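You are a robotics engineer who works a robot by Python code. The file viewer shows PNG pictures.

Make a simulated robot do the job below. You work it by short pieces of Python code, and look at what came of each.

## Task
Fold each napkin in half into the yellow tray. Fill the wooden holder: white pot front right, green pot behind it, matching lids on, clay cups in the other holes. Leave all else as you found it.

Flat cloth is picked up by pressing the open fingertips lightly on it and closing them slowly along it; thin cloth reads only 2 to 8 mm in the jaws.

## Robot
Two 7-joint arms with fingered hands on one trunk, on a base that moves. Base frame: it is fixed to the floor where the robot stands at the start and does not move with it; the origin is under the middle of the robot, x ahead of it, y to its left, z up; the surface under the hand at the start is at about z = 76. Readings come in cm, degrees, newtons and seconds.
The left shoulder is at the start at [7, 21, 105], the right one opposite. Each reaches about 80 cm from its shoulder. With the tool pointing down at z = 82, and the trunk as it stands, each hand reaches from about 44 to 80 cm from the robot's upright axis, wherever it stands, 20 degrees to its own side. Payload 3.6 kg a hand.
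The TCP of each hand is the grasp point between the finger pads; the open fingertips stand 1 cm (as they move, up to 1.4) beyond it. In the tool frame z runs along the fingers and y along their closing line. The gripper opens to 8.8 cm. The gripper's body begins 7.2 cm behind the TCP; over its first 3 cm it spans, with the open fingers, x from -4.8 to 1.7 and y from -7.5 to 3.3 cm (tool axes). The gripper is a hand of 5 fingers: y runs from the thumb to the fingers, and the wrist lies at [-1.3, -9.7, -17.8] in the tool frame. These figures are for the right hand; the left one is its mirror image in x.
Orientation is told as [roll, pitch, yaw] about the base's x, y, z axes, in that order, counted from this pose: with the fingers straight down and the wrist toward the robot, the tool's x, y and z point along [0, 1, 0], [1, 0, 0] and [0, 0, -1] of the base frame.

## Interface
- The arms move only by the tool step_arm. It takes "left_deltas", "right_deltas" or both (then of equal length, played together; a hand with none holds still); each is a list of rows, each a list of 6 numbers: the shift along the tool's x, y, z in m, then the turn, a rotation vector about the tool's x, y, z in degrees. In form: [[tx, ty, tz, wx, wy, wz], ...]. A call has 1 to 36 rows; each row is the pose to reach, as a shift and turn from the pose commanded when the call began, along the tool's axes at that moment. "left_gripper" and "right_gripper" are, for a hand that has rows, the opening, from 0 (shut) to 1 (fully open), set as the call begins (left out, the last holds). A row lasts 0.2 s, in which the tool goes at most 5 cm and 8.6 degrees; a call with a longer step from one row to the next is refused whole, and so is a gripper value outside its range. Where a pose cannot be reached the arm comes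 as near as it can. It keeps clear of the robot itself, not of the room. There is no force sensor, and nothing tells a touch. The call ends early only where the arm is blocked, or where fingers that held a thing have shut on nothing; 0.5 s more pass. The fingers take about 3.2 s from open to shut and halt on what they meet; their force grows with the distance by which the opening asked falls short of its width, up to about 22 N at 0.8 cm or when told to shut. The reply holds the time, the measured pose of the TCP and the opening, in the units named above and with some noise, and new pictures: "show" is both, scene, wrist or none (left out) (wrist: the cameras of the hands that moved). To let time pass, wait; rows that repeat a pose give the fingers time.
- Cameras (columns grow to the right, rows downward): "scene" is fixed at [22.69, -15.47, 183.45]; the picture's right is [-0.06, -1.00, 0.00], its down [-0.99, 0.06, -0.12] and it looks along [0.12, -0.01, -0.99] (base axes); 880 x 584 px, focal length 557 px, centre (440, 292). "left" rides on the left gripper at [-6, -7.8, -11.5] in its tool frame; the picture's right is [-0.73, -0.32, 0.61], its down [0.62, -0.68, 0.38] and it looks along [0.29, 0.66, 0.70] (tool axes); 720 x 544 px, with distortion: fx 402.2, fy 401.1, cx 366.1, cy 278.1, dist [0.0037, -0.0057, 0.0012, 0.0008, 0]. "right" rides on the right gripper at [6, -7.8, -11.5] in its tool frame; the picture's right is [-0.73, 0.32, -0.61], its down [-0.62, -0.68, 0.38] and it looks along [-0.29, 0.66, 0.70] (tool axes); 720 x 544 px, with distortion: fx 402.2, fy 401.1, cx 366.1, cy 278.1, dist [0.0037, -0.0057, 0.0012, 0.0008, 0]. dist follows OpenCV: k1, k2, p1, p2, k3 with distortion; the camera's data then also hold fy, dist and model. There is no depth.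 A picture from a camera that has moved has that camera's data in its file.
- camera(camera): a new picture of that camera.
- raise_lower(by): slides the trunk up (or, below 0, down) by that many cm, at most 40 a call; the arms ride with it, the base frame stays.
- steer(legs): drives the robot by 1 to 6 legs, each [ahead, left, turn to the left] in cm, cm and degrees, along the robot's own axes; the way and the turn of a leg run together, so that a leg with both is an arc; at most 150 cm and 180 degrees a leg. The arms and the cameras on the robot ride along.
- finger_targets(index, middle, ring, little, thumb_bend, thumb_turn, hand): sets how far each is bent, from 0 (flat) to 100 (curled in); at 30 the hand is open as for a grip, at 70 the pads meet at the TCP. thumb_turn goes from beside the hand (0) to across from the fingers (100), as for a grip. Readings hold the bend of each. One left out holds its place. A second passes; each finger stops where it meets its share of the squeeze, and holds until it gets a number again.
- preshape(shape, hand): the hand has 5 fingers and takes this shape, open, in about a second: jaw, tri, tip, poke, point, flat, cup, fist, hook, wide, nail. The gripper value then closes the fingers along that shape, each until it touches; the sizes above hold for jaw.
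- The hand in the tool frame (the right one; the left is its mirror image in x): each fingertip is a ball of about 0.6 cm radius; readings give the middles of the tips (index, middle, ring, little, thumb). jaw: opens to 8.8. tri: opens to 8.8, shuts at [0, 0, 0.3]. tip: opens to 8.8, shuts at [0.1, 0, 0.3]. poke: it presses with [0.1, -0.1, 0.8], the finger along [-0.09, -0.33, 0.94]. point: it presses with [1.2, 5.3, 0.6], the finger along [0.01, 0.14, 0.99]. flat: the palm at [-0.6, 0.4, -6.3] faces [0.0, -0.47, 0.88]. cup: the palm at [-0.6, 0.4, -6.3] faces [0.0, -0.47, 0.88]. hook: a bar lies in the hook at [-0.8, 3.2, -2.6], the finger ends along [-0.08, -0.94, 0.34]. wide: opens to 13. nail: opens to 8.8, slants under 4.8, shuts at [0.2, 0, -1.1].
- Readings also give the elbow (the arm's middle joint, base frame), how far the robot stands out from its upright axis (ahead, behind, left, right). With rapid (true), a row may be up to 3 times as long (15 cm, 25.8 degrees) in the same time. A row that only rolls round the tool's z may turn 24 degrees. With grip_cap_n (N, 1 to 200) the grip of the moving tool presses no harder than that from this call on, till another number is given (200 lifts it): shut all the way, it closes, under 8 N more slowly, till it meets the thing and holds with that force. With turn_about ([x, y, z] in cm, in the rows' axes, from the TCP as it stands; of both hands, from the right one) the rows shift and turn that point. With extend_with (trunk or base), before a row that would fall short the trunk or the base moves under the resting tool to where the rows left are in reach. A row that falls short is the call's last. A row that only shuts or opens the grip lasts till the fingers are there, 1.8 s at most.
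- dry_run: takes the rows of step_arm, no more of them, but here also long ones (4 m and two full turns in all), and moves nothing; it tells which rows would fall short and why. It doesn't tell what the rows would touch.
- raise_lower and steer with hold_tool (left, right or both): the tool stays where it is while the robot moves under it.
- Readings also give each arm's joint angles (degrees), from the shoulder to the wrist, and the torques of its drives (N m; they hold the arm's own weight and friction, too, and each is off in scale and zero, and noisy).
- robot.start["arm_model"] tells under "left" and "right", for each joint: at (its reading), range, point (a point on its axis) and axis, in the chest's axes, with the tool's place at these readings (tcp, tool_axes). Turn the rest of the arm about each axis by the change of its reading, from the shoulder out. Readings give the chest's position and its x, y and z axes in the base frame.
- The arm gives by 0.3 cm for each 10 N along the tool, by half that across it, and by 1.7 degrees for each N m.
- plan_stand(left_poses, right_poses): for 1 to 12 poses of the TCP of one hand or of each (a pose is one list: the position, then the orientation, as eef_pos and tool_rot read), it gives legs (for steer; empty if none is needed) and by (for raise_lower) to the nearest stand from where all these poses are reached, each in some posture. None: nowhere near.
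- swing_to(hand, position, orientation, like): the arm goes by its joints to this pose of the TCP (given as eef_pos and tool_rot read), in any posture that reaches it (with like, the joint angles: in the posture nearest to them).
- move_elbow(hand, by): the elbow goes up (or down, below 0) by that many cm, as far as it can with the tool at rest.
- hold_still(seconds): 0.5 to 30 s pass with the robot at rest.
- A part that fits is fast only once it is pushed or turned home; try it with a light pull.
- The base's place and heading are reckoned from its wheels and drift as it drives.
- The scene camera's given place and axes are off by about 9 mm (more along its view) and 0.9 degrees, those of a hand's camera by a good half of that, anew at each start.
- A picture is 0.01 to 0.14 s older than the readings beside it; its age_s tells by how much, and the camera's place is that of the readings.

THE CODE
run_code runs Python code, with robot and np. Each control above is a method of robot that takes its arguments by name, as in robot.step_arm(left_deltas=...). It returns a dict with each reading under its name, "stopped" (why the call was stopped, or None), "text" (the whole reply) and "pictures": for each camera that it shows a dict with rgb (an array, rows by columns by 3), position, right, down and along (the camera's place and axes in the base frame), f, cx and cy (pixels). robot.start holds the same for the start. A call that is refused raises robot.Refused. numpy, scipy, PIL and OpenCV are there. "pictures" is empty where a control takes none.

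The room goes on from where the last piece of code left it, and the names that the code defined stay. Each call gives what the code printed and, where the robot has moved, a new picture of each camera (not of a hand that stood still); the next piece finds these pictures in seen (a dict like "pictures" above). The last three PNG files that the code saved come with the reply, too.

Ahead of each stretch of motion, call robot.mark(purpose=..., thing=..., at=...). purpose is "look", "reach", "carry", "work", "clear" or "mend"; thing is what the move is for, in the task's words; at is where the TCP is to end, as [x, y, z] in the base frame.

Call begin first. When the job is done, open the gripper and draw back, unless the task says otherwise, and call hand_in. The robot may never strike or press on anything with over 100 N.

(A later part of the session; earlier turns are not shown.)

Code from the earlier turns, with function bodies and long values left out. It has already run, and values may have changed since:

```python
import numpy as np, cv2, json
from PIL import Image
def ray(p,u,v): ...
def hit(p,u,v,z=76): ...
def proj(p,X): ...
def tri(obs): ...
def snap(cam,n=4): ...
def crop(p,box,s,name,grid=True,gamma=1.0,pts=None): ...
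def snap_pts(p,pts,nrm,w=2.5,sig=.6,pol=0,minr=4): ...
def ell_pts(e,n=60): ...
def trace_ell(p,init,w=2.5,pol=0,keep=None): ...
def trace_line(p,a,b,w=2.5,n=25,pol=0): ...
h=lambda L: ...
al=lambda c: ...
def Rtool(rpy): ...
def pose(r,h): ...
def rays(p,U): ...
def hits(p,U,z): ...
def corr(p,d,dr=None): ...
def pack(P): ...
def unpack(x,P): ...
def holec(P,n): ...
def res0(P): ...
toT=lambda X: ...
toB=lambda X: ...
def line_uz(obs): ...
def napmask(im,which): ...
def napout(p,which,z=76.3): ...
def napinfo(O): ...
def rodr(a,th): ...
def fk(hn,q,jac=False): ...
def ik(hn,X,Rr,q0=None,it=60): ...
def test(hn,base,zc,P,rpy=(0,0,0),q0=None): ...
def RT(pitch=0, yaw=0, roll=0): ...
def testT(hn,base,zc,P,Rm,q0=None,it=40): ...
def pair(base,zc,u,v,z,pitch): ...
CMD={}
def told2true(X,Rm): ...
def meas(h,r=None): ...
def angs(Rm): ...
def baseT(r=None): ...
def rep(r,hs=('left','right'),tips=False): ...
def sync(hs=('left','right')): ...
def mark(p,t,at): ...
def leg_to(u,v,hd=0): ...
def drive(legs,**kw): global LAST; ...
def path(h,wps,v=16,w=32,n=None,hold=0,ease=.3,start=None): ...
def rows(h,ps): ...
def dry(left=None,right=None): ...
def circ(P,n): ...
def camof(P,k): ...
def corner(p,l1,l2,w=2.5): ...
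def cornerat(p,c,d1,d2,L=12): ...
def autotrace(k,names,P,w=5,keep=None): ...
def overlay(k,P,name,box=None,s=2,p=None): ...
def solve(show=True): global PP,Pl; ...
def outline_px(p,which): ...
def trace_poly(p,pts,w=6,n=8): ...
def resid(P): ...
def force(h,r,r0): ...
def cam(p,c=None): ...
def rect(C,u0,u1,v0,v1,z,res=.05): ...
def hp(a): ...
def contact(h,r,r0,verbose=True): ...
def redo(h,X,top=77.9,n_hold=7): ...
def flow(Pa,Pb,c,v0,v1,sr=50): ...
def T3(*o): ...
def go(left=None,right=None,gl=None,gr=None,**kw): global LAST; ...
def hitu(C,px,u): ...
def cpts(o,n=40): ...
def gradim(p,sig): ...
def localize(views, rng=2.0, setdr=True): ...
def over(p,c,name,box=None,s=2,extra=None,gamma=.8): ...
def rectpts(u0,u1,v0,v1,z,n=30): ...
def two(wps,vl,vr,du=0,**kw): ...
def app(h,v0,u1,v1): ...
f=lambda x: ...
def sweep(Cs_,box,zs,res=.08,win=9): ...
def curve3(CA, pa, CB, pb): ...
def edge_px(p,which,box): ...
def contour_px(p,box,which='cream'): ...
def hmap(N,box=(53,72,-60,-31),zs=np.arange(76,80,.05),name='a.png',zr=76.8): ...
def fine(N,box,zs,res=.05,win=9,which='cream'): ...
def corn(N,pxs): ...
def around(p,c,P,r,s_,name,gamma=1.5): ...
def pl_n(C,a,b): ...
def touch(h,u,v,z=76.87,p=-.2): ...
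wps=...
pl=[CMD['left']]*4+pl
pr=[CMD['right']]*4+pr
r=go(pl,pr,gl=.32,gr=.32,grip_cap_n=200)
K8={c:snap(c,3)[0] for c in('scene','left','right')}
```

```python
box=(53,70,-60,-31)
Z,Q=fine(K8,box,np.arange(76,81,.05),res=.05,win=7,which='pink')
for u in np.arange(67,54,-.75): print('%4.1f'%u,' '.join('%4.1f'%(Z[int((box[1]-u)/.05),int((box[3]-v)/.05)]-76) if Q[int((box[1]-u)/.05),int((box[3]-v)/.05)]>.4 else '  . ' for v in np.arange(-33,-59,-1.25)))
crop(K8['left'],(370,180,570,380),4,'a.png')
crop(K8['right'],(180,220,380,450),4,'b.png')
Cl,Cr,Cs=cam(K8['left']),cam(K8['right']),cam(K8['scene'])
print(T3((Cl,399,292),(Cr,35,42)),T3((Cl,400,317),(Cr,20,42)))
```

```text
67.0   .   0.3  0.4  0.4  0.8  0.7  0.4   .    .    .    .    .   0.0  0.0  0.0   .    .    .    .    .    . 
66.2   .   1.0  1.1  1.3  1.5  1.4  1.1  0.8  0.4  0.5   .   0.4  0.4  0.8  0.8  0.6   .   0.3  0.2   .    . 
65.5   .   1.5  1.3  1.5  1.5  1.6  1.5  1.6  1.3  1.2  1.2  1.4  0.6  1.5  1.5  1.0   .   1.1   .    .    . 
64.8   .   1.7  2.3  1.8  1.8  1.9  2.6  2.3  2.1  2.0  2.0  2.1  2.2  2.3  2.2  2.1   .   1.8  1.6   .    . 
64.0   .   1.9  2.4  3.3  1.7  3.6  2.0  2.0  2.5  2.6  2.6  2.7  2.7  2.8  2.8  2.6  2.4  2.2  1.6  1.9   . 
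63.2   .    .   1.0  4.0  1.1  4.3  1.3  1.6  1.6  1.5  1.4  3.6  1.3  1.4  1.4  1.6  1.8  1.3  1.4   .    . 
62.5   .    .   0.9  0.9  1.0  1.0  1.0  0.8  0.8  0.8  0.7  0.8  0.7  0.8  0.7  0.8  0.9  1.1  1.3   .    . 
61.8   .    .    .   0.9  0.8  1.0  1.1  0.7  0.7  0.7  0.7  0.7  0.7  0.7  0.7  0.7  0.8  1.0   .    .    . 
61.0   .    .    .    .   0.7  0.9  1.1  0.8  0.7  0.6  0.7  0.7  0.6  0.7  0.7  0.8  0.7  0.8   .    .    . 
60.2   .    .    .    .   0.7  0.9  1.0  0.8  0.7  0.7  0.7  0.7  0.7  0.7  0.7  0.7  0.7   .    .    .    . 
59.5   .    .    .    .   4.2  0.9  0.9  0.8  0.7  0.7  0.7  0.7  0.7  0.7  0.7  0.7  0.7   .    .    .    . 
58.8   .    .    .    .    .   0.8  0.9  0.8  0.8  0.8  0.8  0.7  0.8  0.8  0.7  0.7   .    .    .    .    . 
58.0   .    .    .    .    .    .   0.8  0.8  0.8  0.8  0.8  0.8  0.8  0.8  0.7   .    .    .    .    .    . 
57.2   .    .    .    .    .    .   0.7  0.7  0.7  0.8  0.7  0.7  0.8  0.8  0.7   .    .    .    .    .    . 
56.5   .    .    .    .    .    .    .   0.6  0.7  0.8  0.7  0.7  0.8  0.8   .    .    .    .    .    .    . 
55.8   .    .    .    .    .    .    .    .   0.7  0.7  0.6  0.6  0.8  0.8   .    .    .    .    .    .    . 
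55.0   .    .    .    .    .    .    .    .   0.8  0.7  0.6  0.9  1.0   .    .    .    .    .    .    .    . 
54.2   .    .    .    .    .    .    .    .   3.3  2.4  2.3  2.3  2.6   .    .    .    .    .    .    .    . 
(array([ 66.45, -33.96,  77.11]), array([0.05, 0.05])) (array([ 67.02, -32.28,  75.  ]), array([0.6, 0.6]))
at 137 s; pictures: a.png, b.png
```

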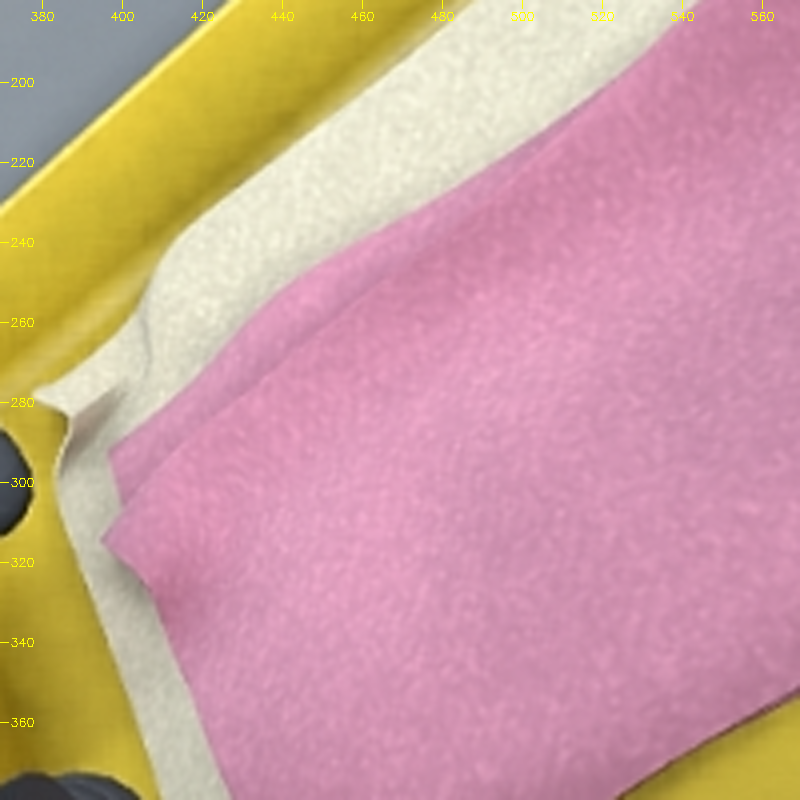

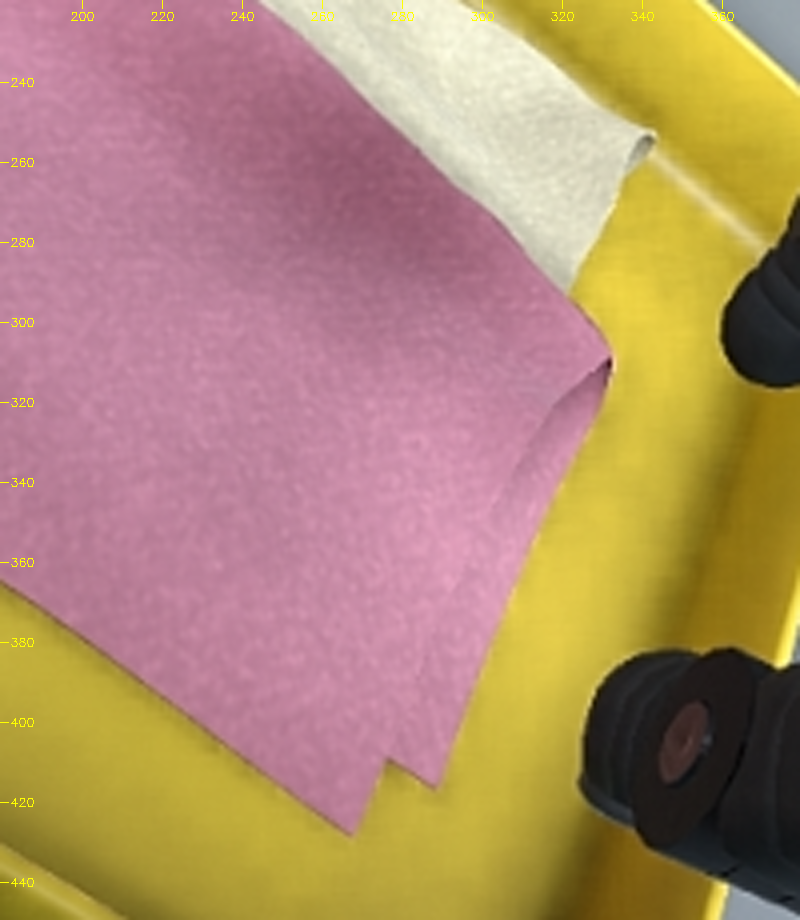

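```python
O=napout(cam(K8['scene']),'teal',76.1);napinfo(O)
for u in(20,24,28,32,36): q=O[abs(O[:,0]-u)<.3,1];print(u,q.min().round(2),q.max().round(2))
Image.fromarray(rect(cam(K8['scene']),12,44,-62,-29,76.1,.04)).save('c.png')
```

```text
corners FL,FR,NR,NL [[34.9, -33.4], [40.3, -57.5], [15.6, -56.7], [15.8, -32.4]]
  v -56.5 u 15.5..40.6 mid 28.05
  v -52.7 u 16.0..40.5 mid 28.25
  v -49.0 u 16.2..41.0 mid 28.62
  v -45.2 u 16.3..41.3 mid 28.81
  v -41.4 u 16.4..40.7 mid 28.53
  v -37.6 u 16.4..38.0 mid 27.23
  v -33.8 u 16.0..35.2 mid 25.58
  sides at mid -57.9 -32.7
20 -57.01 -32.59
24 -57.47 -32.55
28 -57.96 -32.73
32 -57.89 -33.12
36 -57.62 -34.7
at 137 s; pictures: c.png
```

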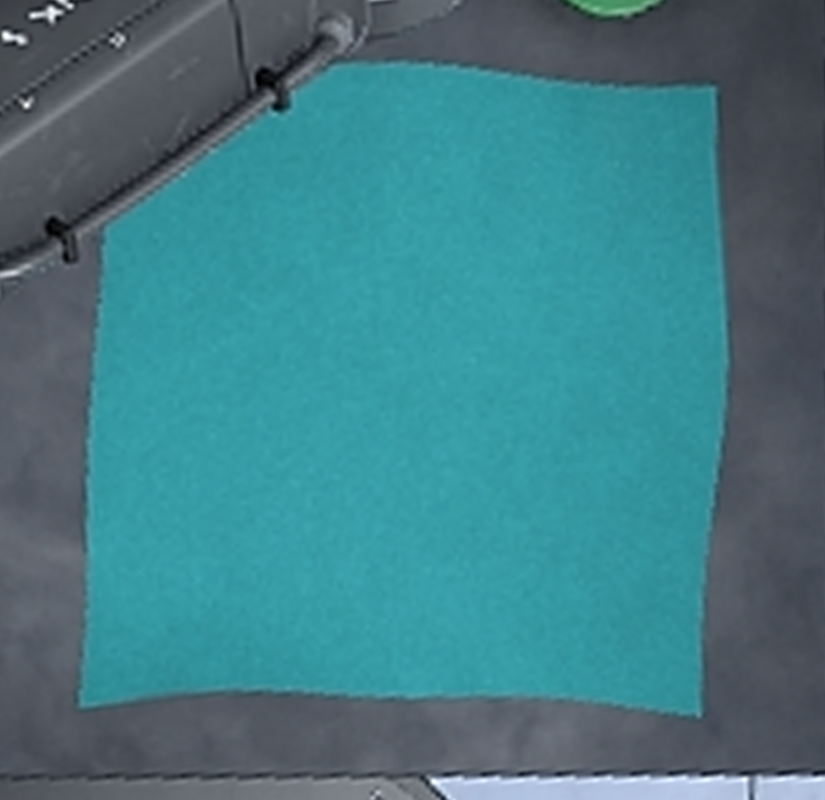

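```python
def touch2(hh,u,v,z=76.87,p=.3):
    X0=CMD[hh][0]
    a=path(hh,[((39,(X0[1]+v)/2,87.3),RT(2)),((u+1.5,v,82),RT(.5)),((u,v,77.9),RT(p))],n=14,ease=.25)
    return a+path(hh,[((u,v,z),RT(p))],n=3,start=a[-1],ease=.2)
pl=touch2('left',28.3,-34.8);pr=touch2('right',28.1,-55.8)
print(dry(pl,pr))
mark('reach','teal napkin',(28.2,-45.3,76.9))
r=go(pl,pr,gl=.86,gr=.86,show='both')
rep(r,tips=True)
```

```text
every row is in reach
left fingertips at the last pose, as now bent (base frame): [[23.0, -41.1, 76.6], [23.3, -39.6, 76.6], [23.5, -38.4, 76.8], [23.9, -37.1, 78.0], [19.2, -39.9, 76.6]]
right fingertips at the last pose, as now bent (base frame): [[19.2, -60.7, 76.6], [19.0, -62.1, 76.6], [18.7, -63.5, 76.9], [18.7, -64.8, 77.9], [15.1, -60.5, 76.5]]
t 140.7 stopped None base [-12.66 -44.29  -0.18] chest z 105.15
  left [ 28.19 -34.81  76.98] p/y/r [ 0.6  -0.18 -0.2 ] w 7.54 q [101.0, 36.0, -126.0, 136.0, 36.0, -76.0, 116.0] tq [11.01, -0.09, 3.96, 1.19, -0.16, -0.07, 0.02]
     off cmd [-0.11 -0.01  0.11]
     tips [[-0.49, 4.38, 0.27], [0.98, 4.38, 0.34], [2.43, 4.35, 0.02], [3.57, 4.42, -1.39], [-0.04, -4.46, 0.34]] [36.0, 36.0, 36.0, 36.0, 36.0, 98.0]
  right [ 27.98 -55.7   76.99] p/y/r [ 0.5  -0.18 -0.  ] w 7.58 q [102.0, 37.0, -128.0, 137.0, 35.0, -75.0, 115.0] tq [9.53, -0.96, 4.07, 0.42, -0.09, -0.03, -0.05]
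     off cmd [-0.12  0.1   0.12]
     tips [[0.51, 4.16, 0.33], [-0.9, 4.41, 0.27], [-2.27, 4.0, 0.08], [-3.49, 3.79, -1.13], [-0.01, -4.37, 0.27]] [37.0, 36.0, 40.0, 42.0, 36.0, 98.0]
  !! ["left joints allow a turn about the tool's z of: [60.0, -80.0]", "right joints allow a turn about the tool's z of: [80.0, -60.0]"]
at 141 s; pictures: scene, right, left
```

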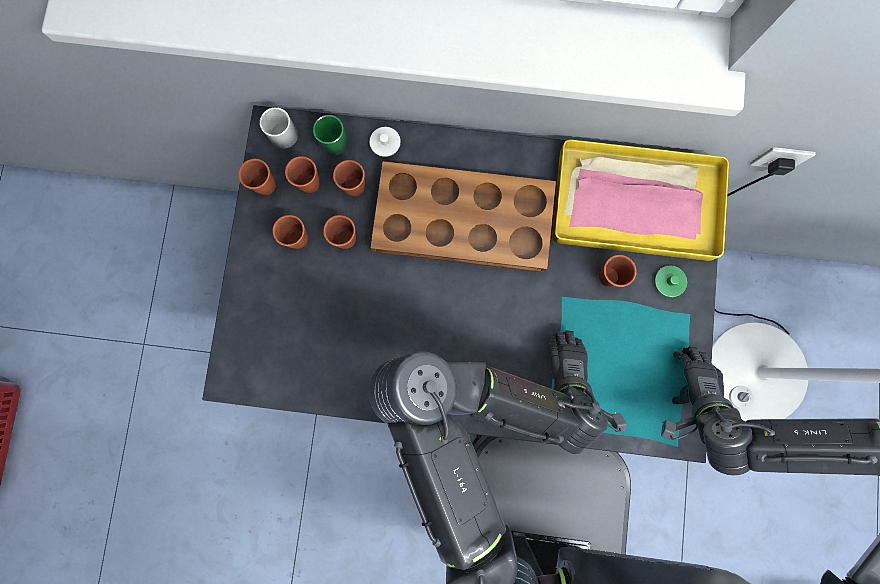

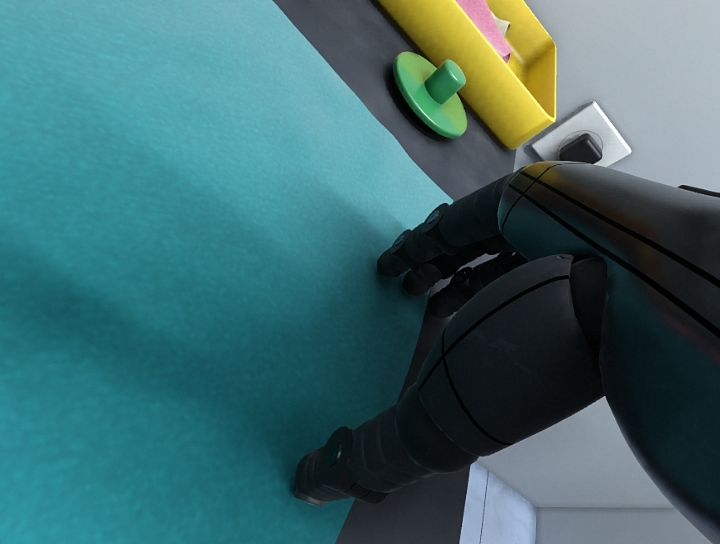

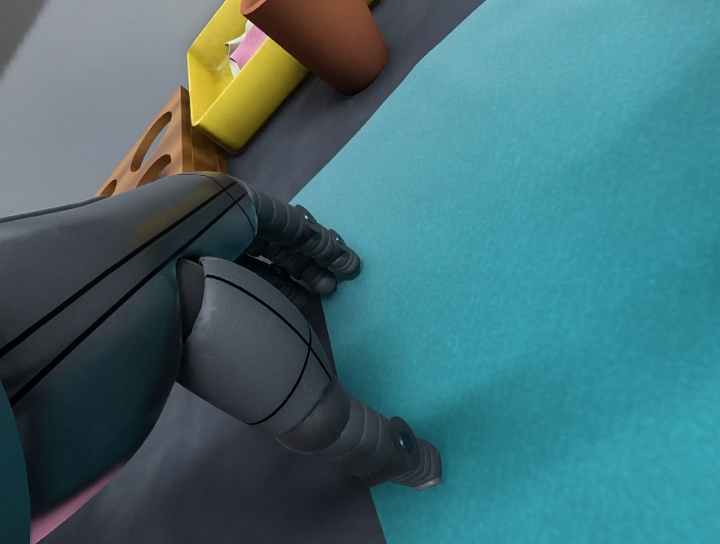

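```python
K9={c:cam(snap(c,4)[0]) for c in('scene','left','right')}
mark('work','teal napkin',(28.2,-45.3,76.9))
r=go([CMD['left']]*2,[CMD['right']]*2,gl=.6,gr=.6,show='both')
rep(r,tips=True)
K10={c:cam(snap(c,3)[0]) for c in('scene','left','right')}
Image.fromarray(np.hstack([rect(K9['scene'],12,44,-62,-29,76.1,.05),rect(K10['scene'],12,44,-62,-29,76.1,.05)])).save('c.png')
```

```text
STOPPED stopped in row 1 (right hand): the held thing left the tool; the commanded pose is now the measured one
t 142.3 stopped stopped in row 1 (right hand): the held thing left the tool; the commanded pose is now the measured one base [-12.65 -44.28  -0.18] chest z 105.13
  left [ 28.22 -34.8   76.95] p/y/r [ 0.5  -0.18 -0.2 ] w 2.11 q [101.0, 36.0, -126.0, 136.0, 36.0, -76.0, 116.0] tq [11.12, 0.42, 4.15, 1.69, -0.2, -0.07, 0.02]
     off cmd [0. 0. 0.]
     tips [[-0.52, 1.28, 0.17], [0.9, 1.6, 0.23], [2.31, 1.3, 0.05], [3.59, 1.41, -0.94], [-0.14, -0.79, 0.02]] [65.0, 62.0, 64.0, 64.0, 63.0, 100.0]
  right [ 28.05 -55.71  77.01] p/y/r [ 0.5  -0.18 -0.  ] w 5.76 q [102.0, 37.0, -128.0, 137.0, 35.0, -75.0, 115.0] tq [10.01, -0.48, 4.23, 1.01, -0.38, -0.3, 0.04]
     off cmd [0. 0. 0.]
     tips [[0.49, 3.26, 0.38], [-0.86, 3.25, 0.35], [-2.35, 3.23, -0.07], [-3.64, 3.39, -0.96], [0.01, -3.69, 0.18]] [46.0, 46.0, 46.0, 46.0, 42.0, 99.0]
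  !! ["left joints allow a turn about the tool's z of: [60.0, -80.0]", "right joints allow a turn about the tool's z of: [80.0, -60.0]", 'stopped in row 1 (right hand): the held thing left the tool; the commanded pose is now the measured one']
at 142 s; pictures: scene, right, left, c.png
```

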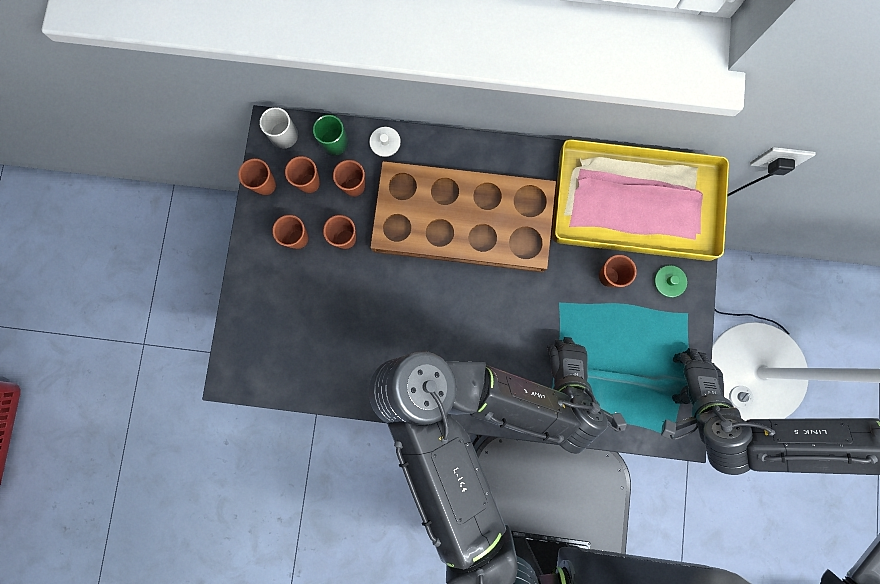

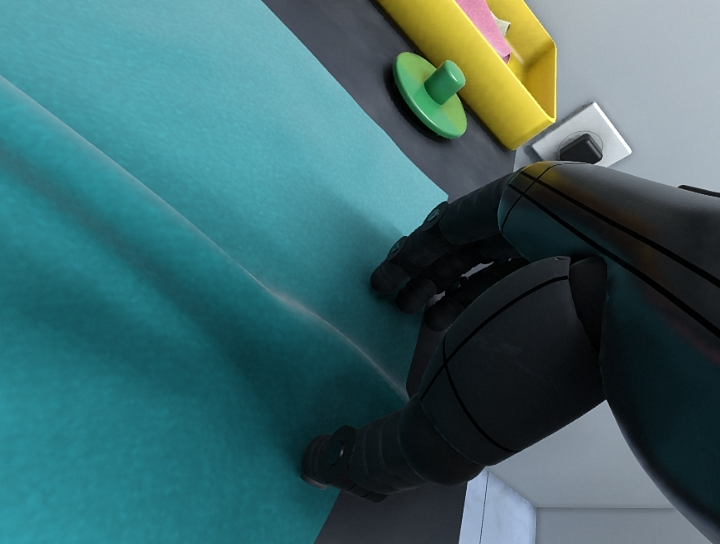

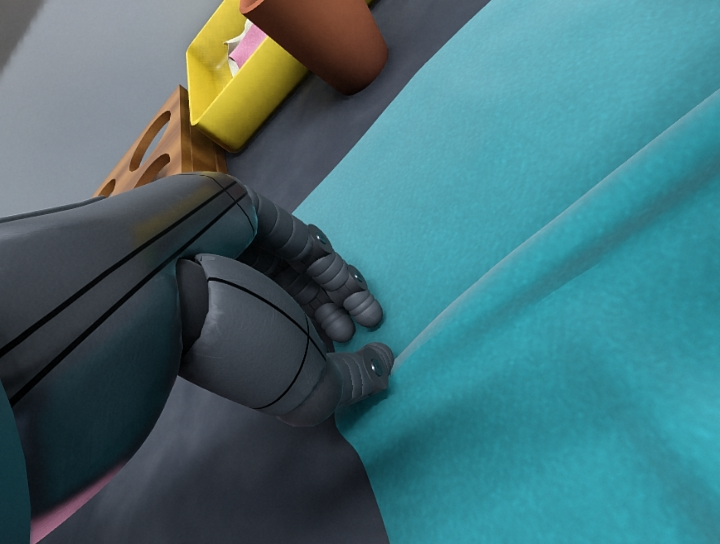

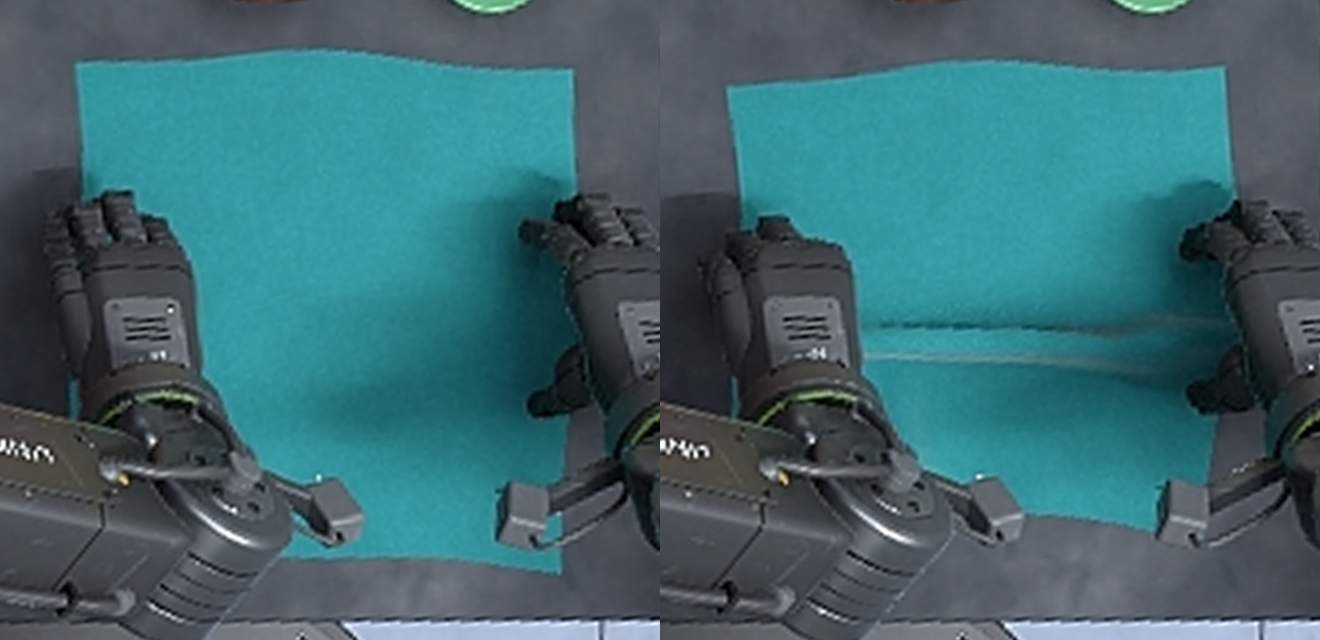

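```python
crop(K10['left'],(280,260,560,520),3,'a.png',gamma=.7)
crop(K10['right'],(200,220,480,520),3,'b.png',gamma=.45)
box=(20,36,-59,-31)
def fine2(Cl,Cr,box,zs,res=.05,win=7):
    Z,Q=sweep([Cl,Cr],box,zs,res=res,win=win);return Z,Q
Z,Q=fine2(K10['left'],K10['right'],box,np.arange(75.9,79,.05))
for u in np.arange(31,23,-.5): print('%4.1f'%u,' '.join('%4.1f'%(Z[int((box[1]-u)/.05),int((box[3]-v)/.05)]-76) if Q[int((box[1]-u)/.05),int((box[3]-v)/.05)]>.45 else '  . ' for v in np.arange(-40,-52,-1)))
Image.fromarray(np.hstack([rect(K10['left'],14,42,-60,-30,76.1,.05),rect(K10['right'],14,42,-60,-30,76.1,.05)])).save('c.png')
napinfo(napout(K10['scene'],'teal',76.1))
```

```text
31.0   .    .  -0.0  0.0  0.0  0.0  0.0  0.0  0.0  0.0   .    . 
30.5   .    .    .   0.0  0.0  0.0  0.0  0.0  0.0   .    .    . 
30.0   .    .    .   0.0  0.0  0.0  0.0  0.0  0.0   .    .    . 
29.5   .    .    .   0.0  0.0  0.0  0.0  0.0   .    .    .    . 
29.0   .    .    .    .   0.1  0.0  0.0  0.0   .    .    .    . 
28.5   .    .    .    .   0.1  0.0  0.0  0.0   .    .    .    . 
28.0   .    .    .    .   0.5  0.5  0.6  0.8   .    .    .    . 
27.5   .    .    .    .    .   1.4  1.4   .    .    .    .    . 
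27.0   .    .    .    .    .   1.8  2.0   .    .    .    .    . 
26.5   .    .    .    .    .    .    .    .    .    .    .    . 
26.0   .    .    .    .    .    .    .    .    .    .    .    . 
25.5   .    .    .    .    .    .    .    .    .    .    .    . 
25.0   .    .    .    .    .    .    .    .    .    .    .    . 
24.5   .    .    .    .    .    .    .    .    .    .    .    . 
24.0   .    .    .    .    .    .    .    .    .    .    .    . 
23.5   .    .    .    .    .    .    .    .    .    .    .    . 
 corners FL,FR,NR,NL [[39.5, -32.6], [40.6, -56.9], [19.9, -56.3], [21.1, -41.8]]
  v -56.1 u 19.9..40.5 mid 30.21
  v -52.4 u 17.8..40.4 mid 29.11
  v -48.7 u 18.4..40.7 mid 29.56
  v -45.0 u 20.2..40.9 mid 30.54
  v -41.3 u 21.6..40.4 mid 31.03
  v -37.6 u 31.8..40.0 mid 35.90
  v -33.9 u 32.6..39.7 mid 36.19
  sides at mid -55.8 -38.9
at 142 s; pictures: a.png, b.png, c.png
```

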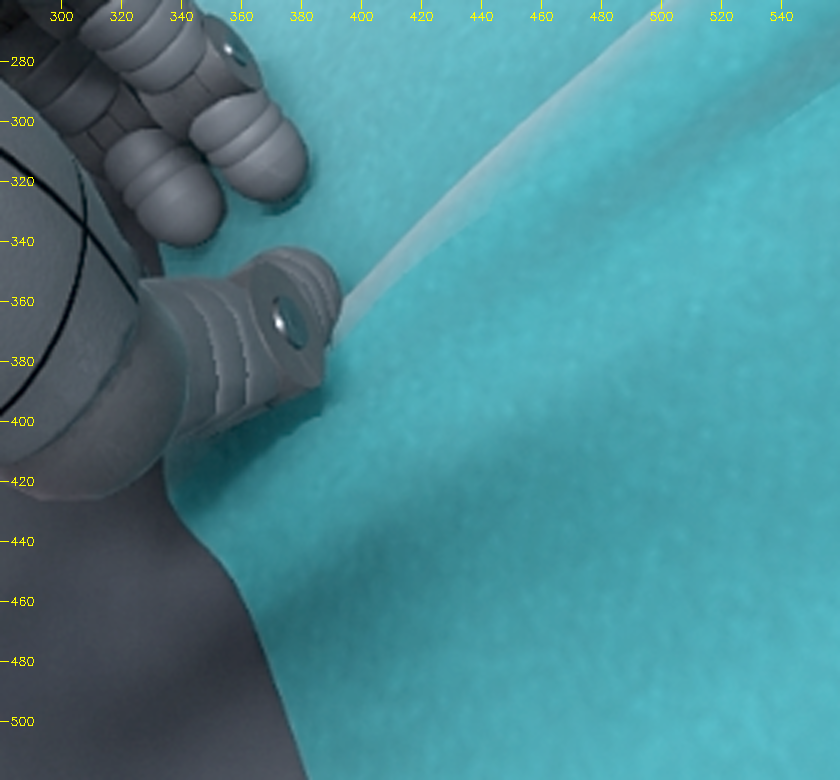

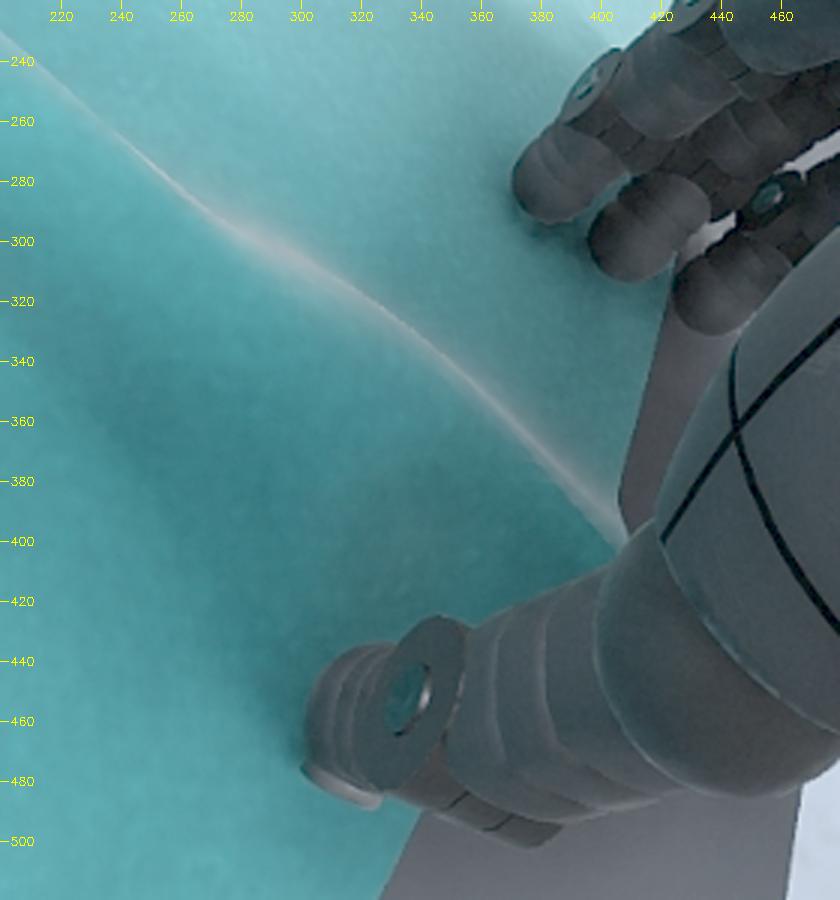

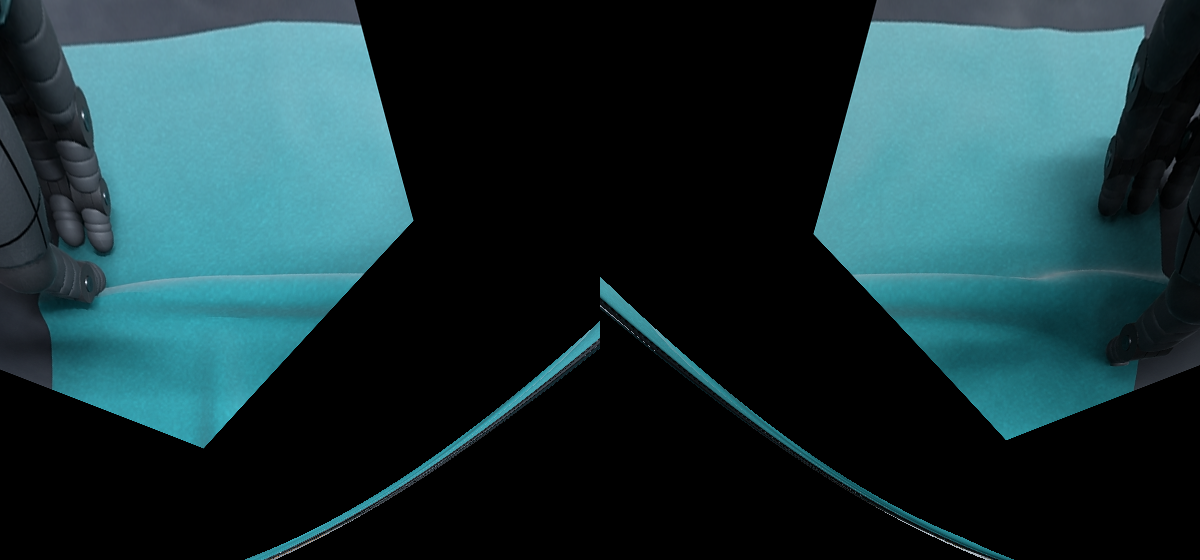

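```python
mark('mend','teal napkin',(27.7,-34.9,77.05))
r=go(path('left',[((28.2,-34.8,79.3),RT(0))],n=2))
a=path('left',[((27.7,-34.7,79.5),RT(-1))],n=5)
pl=a+path('left',[((27.7,-34.7,77.04),RT(-1))],n=4,start=a[-1])
pr=[CMD['right']]*5+path('right',[((28.05,-55.65,77.04),RT(-1))],n=4)
r=go(pl,pr,gl=.69,show='both')
rep(r,tips=True)
K11={c:cam(snap(c,3)[0]) for c in('scene','left','right')}
Image.fromarray(np.hstack([rect(K11['scene'],14,42,-60,-30,76.1,.05),rect(K11['left'],14,42,-60,-30,76.1,.05),rect(K11['right'],14,42,-60,-30,76.1,.05)])).save('c.png')
```

```text
t 147.4 stopped None base [-12.66 -44.29  -0.18] chest z 105.22
  left [ 27.82 -34.68  77.05] p/y/r [-0.7  -0.08  0.2 ] w 6.21 q [101.0, 36.0, -126.0, 137.0, 38.0, -76.0, 115.0] tq [10.42, -0.16, 3.83, 1.11, 0.06, 0.17, -0.01]
     off cmd [0.12 0.02 0.01]
     tips [[-0.47, 3.69, 0.38], [1.03, 3.67, 0.25], [2.49, 3.67, -0.03], [3.61, 3.8, -1.08], [-0.03, -3.72, 0.3]] [42.0, 42.0, 42.0, 42.0, 42.0, 99.0]
  right [ 28.16 -55.61  77.08] p/y/r [-0.9  -0.18 -0.2 ] w 5.19 q [102.0, 37.0, -127.0, 136.0, 38.0, -74.0, 114.0] tq [10.63, -0.72, 4.51, 0.43, -0.15, -0.19, -0.02]
     off cmd [0.11 0.04 0.04]
     tips [[0.44, 3.26, 0.26], [-0.88, 3.27, 0.32], [-2.35, 3.23, -0.07], [-3.64, 3.39, -0.96], [-0.06, -3.26, 0.21]] [46.0, 47.0, 46.0, 46.0, 47.0, 99.0]
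  !! ["left joints allow a turn about the tool's z of: [60.0, -90.0]", "right joints allow a turn about the tool's z of: [90.0, -60.0]"]
at 147 s; pictures: scene, right, left, c.png
```

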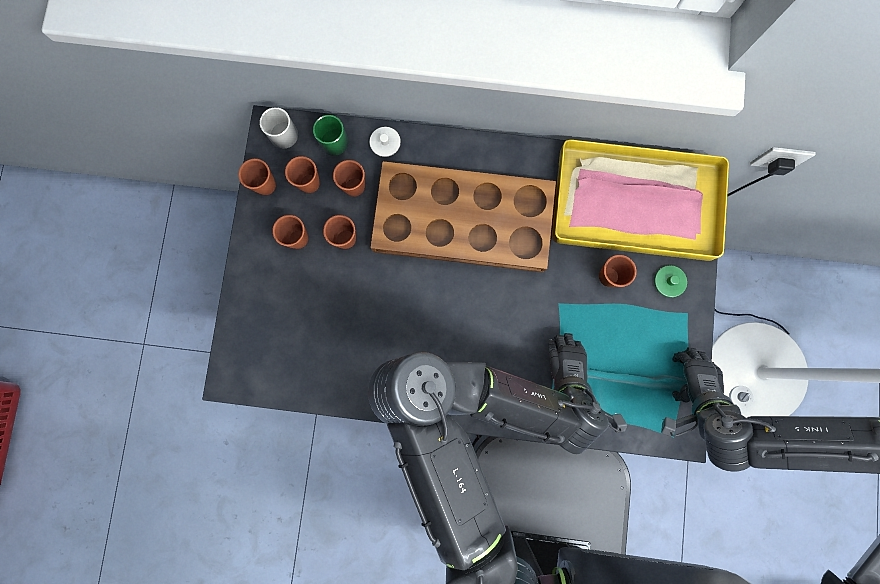

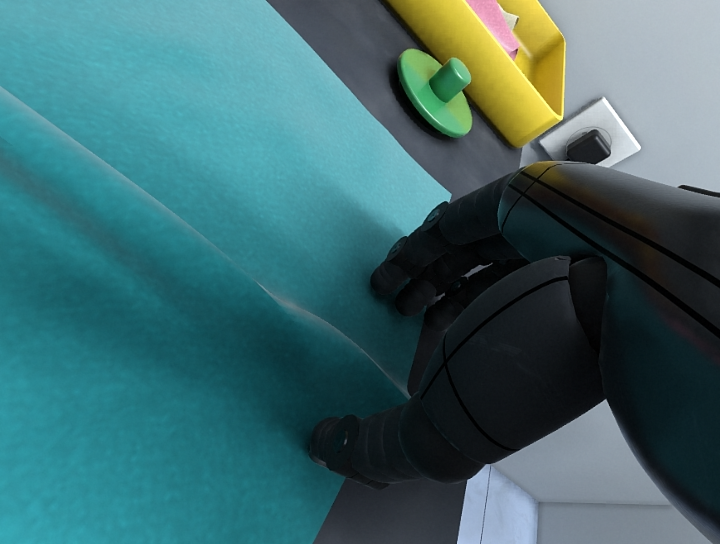

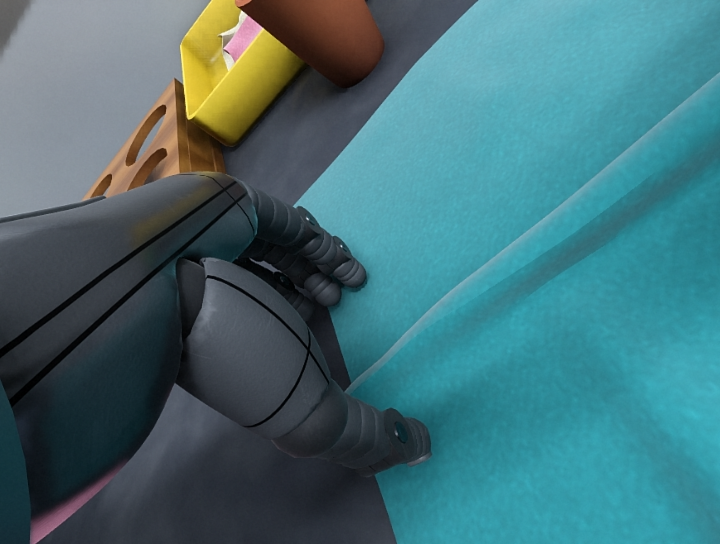

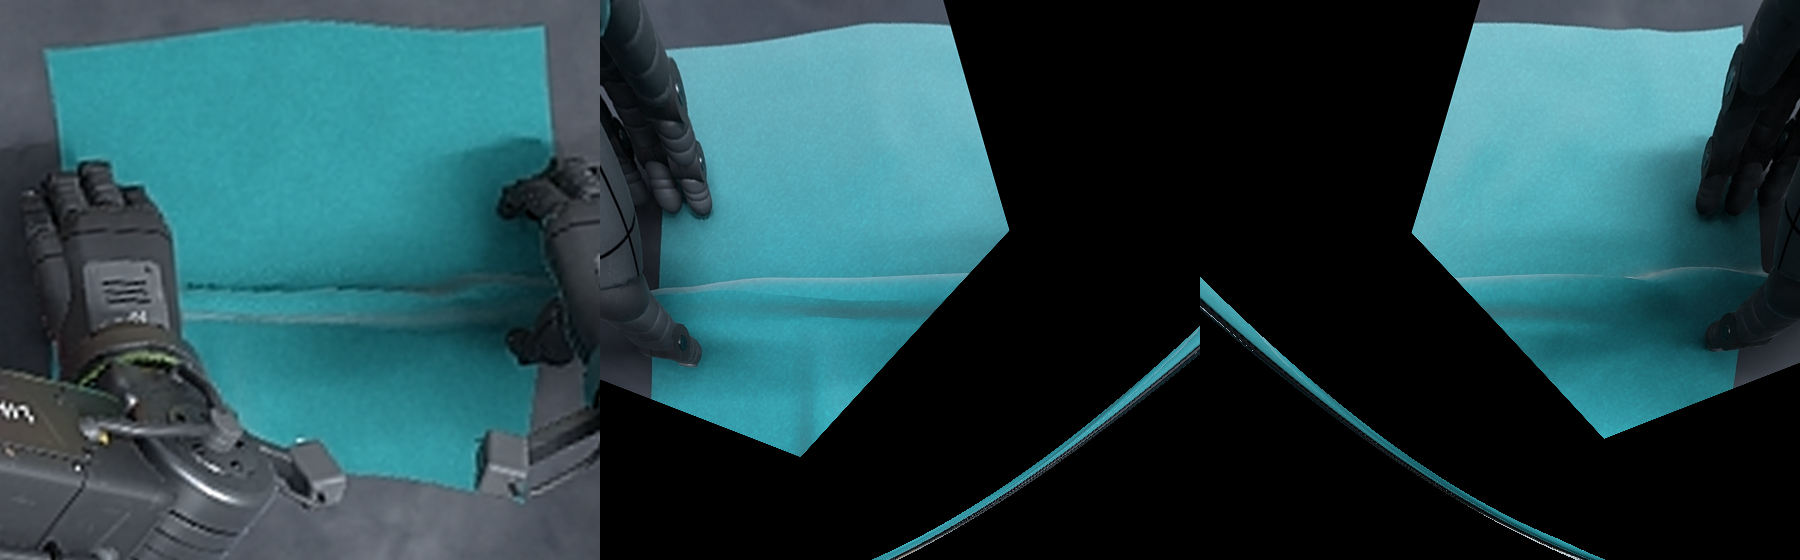

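```python
mark('work','teal napkin',(27.9,-45.2,77.0))
pl=[(np.array([27.7,-34.7,76.99]),RT(-1))]*3+[(np.array([27.7,-34.7,77.04]),RT(-1))]*3
pr=[(np.array([28.05,-55.65,77.01]),RT(-1))]*3+[(np.array([28.05,-55.65,77.05]),RT(-1))]*3
r=go(pl,pr,gl=0,gr=0,grip_cap_n=7,show='both')
rep(r,tips=True)
K12={c:cam(snap(c,3)[0]) for c in('scene','left','right')}
Image.fromarray(np.hstack([rect(K12['scene'],14,42,-60,-30,76.1,.05),rect(K12['left'],14,42,-60,-30,76.1,.05),rect(K12['right'],14,42,-60,-30,76.1,.05)])).save('c.png')
```

```text
t 152.7 stopped None base [-12.66 -44.29  -0.18] chest z 105.21
  left [ 27.83 -34.7   76.97] p/y/r [-0.9  -0.18  0.2 ] w 1.01 q [101.0, 36.0, -126.0, 136.0, 38.0, -76.0, 115.0] tq [10.25, 0.34, 3.97, 1.54, 0.07, 0.05, 0.0]
     off cmd [ 0.13 -0.   -0.07]
     tips [[-0.47, 1.78, 0.17], [0.89, 2.44, 0.22], [2.31, 1.89, -0.01], [3.55, 2.06, -1.08], [-0.12, 0.95, -0.12]] [60.0, 53.0, 59.0, 58.0, 73.0, 100.0]
  right [ 28.15 -55.62  77.12] p/y/r [-1.   -0.18 -0.2 ] w 0.0 q [103.0, 37.0, -127.0, 136.0, 38.0, -74.0, 114.0] tq [10.02, -0.61, 3.95, 0.44, -0.22, -0.03, 0.02]
     off cmd [0.1  0.03 0.07]
     tips [[0.63, 0.22, 0.29], [-0.88, 0.44, 0.41], [-2.32, -0.08, 0.04], [-3.59, -0.07, -1.08], [-0.04, -0.88, 0.39]] [70.0, 70.0, 72.0, 72.0, 70.0, 100.0]
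  !! ["left joints allow a turn about the tool's z of: [60.0, -90.0]", "right joints allow a turn about the tool's z of: [90.0, -60.0]"]
at 153 s; pictures: scene, right, left, c.png
```

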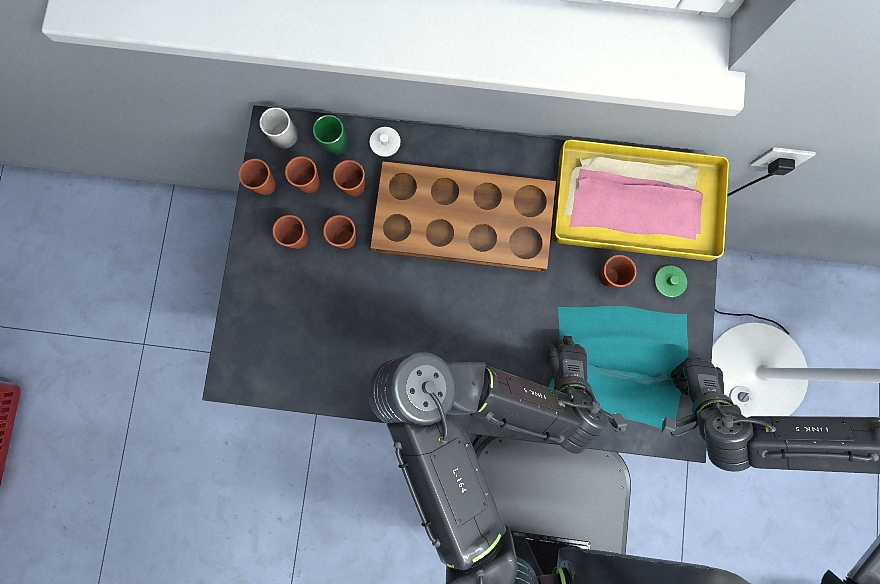

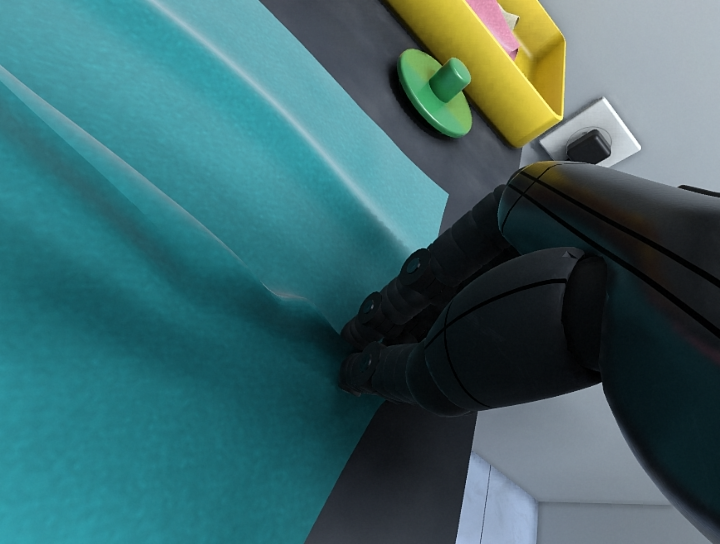

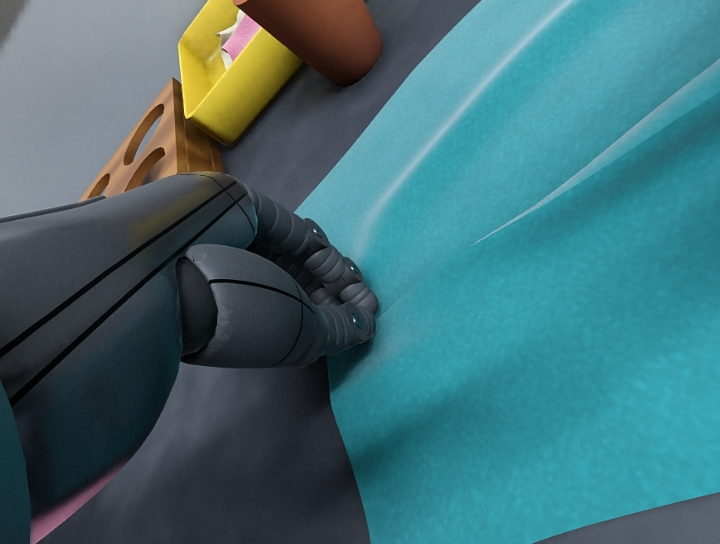

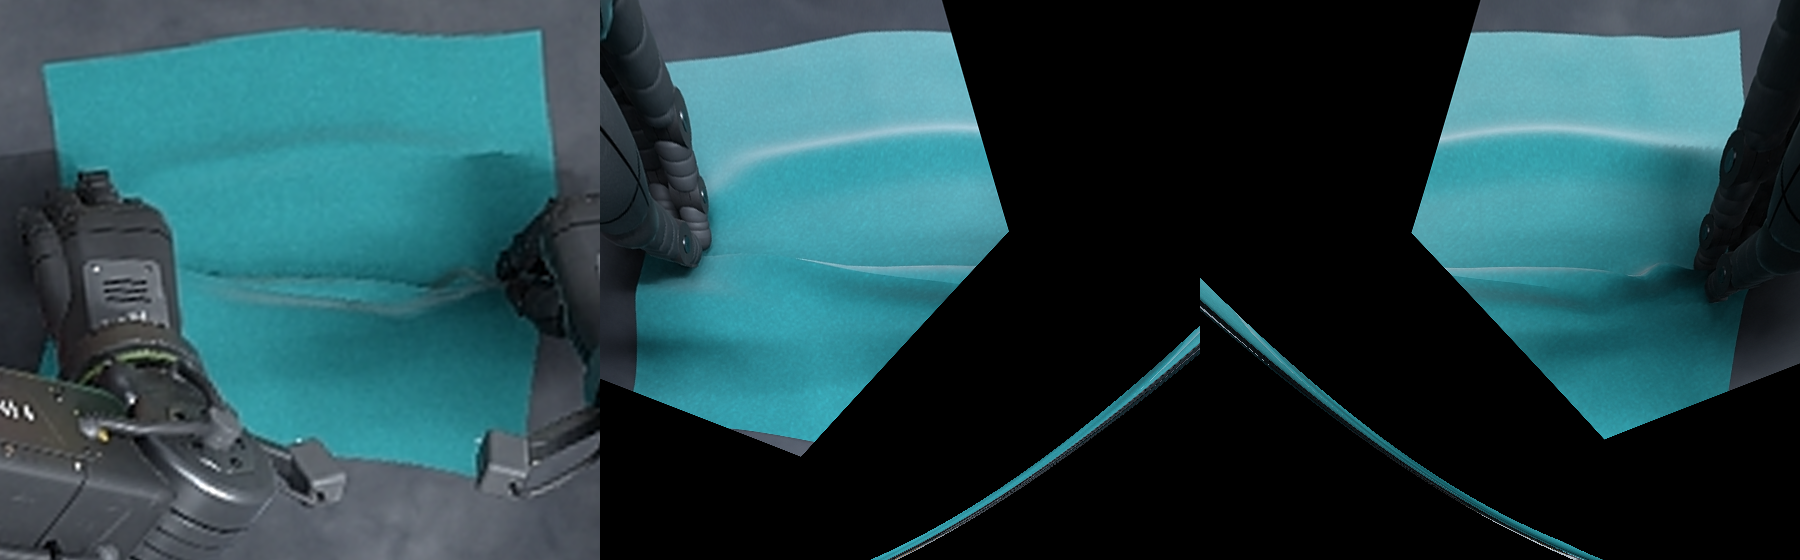

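```python
crop(K12['left'],(280,200,520,480),3,'a.png',gamma=.6)
crop(K12['right'],(220,230,460,470),3,'b.png',gamma=.4)
box=(20,38,-59,-31)
Z,Q=fine2(K12['left'],K12['right'],box,np.arange(75.9,79.5,.05))
for u in np.arange(37,25,-.5): print('%4.1f'%u,' '.join('%4.1f'%(Z[int((box[1]-u)/.05),int((box[3]-v)/.05)]-76) if Q[int((box[1]-u)/.05),int((box[3]-v)/.05)]>.45 else '  . ' for v in np.arange(-40,-52,-1)))
```

```text
37.0   .    .    .    .   0.0  0.0  0.0  0.0   .    .    .    . 
36.5   .    .    .    .   0.0  0.0  0.0  0.0   .    .    .    . 
36.0   .    .    .  -0.1  0.1  0.0  0.0  0.0 -0.1   .    .    . 
35.5   .    .    .  -0.1  0.1  0.1  0.1  0.1 -0.1   .    .    . 
35.0   .    .    .  -0.0  0.3  0.4  0.5  0.6  0.0   .    .    . 
34.5   .    .    .   0.1  0.5  0.6  0.6  0.6   .    .    .    . 
34.0   .    .    .    .   0.5  0.6  1.1  1.0   .    .    .    . 
33.5   .    .    .    .   1.0  1.1  1.4  1.3  0.1   .    .    . 
33.0   .    .    .   0.1  0.1  0.1  0.1  0.1  0.0   .    .    . 
32.5   .    .    .   0.0  0.0  0.0  0.0  0.0  0.0   .    .    . 
32.0   .    .    .   0.0  0.0  0.0  0.0  0.0  0.0   .    .    . 
31.5   .    .    .   0.0  0.0  0.0  0.0  0.0  0.0   .    .    . 
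31.0   .    .   0.0  0.0  0.0  0.0  0.0  0.0  0.0  0.0   .    . 
30.5   .    .    .   0.0  0.0  0.0  0.0  0.0  0.0   .    .    . 
30.0   .    .    .   0.0  0.0  0.0  0.0  0.0  0.0   .    .    . 
29.5   .    .    .   0.0  0.0  0.0  0.0  0.0  0.0   .    .    . 
29.0   .    .    .    .   0.2  0.0  0.1  0.6  0.1   .    .    . 
28.5   .    .    .    .   0.9  1.0  0.9  0.9   .    .    .    . 
28.0   .    .    .    .   1.2  1.3  1.4  1.2   .    .    .    . 
27.5   .    .    .    .   1.6  1.5  1.4  1.6   .    .    .    . 
27.0   .    .    .    .    .   2.4  2.2   .    .    .    .    . 
26.5   .    .    .    .    .   3.1   .    .    .    .    .    . 
26.0   .    .    .    .    .    .    .    .    .    .    .    . 
25.5   .    .    .    .    .    .    .    .    .    .    .    .
at 153 s; pictures: a.png, b.png
```

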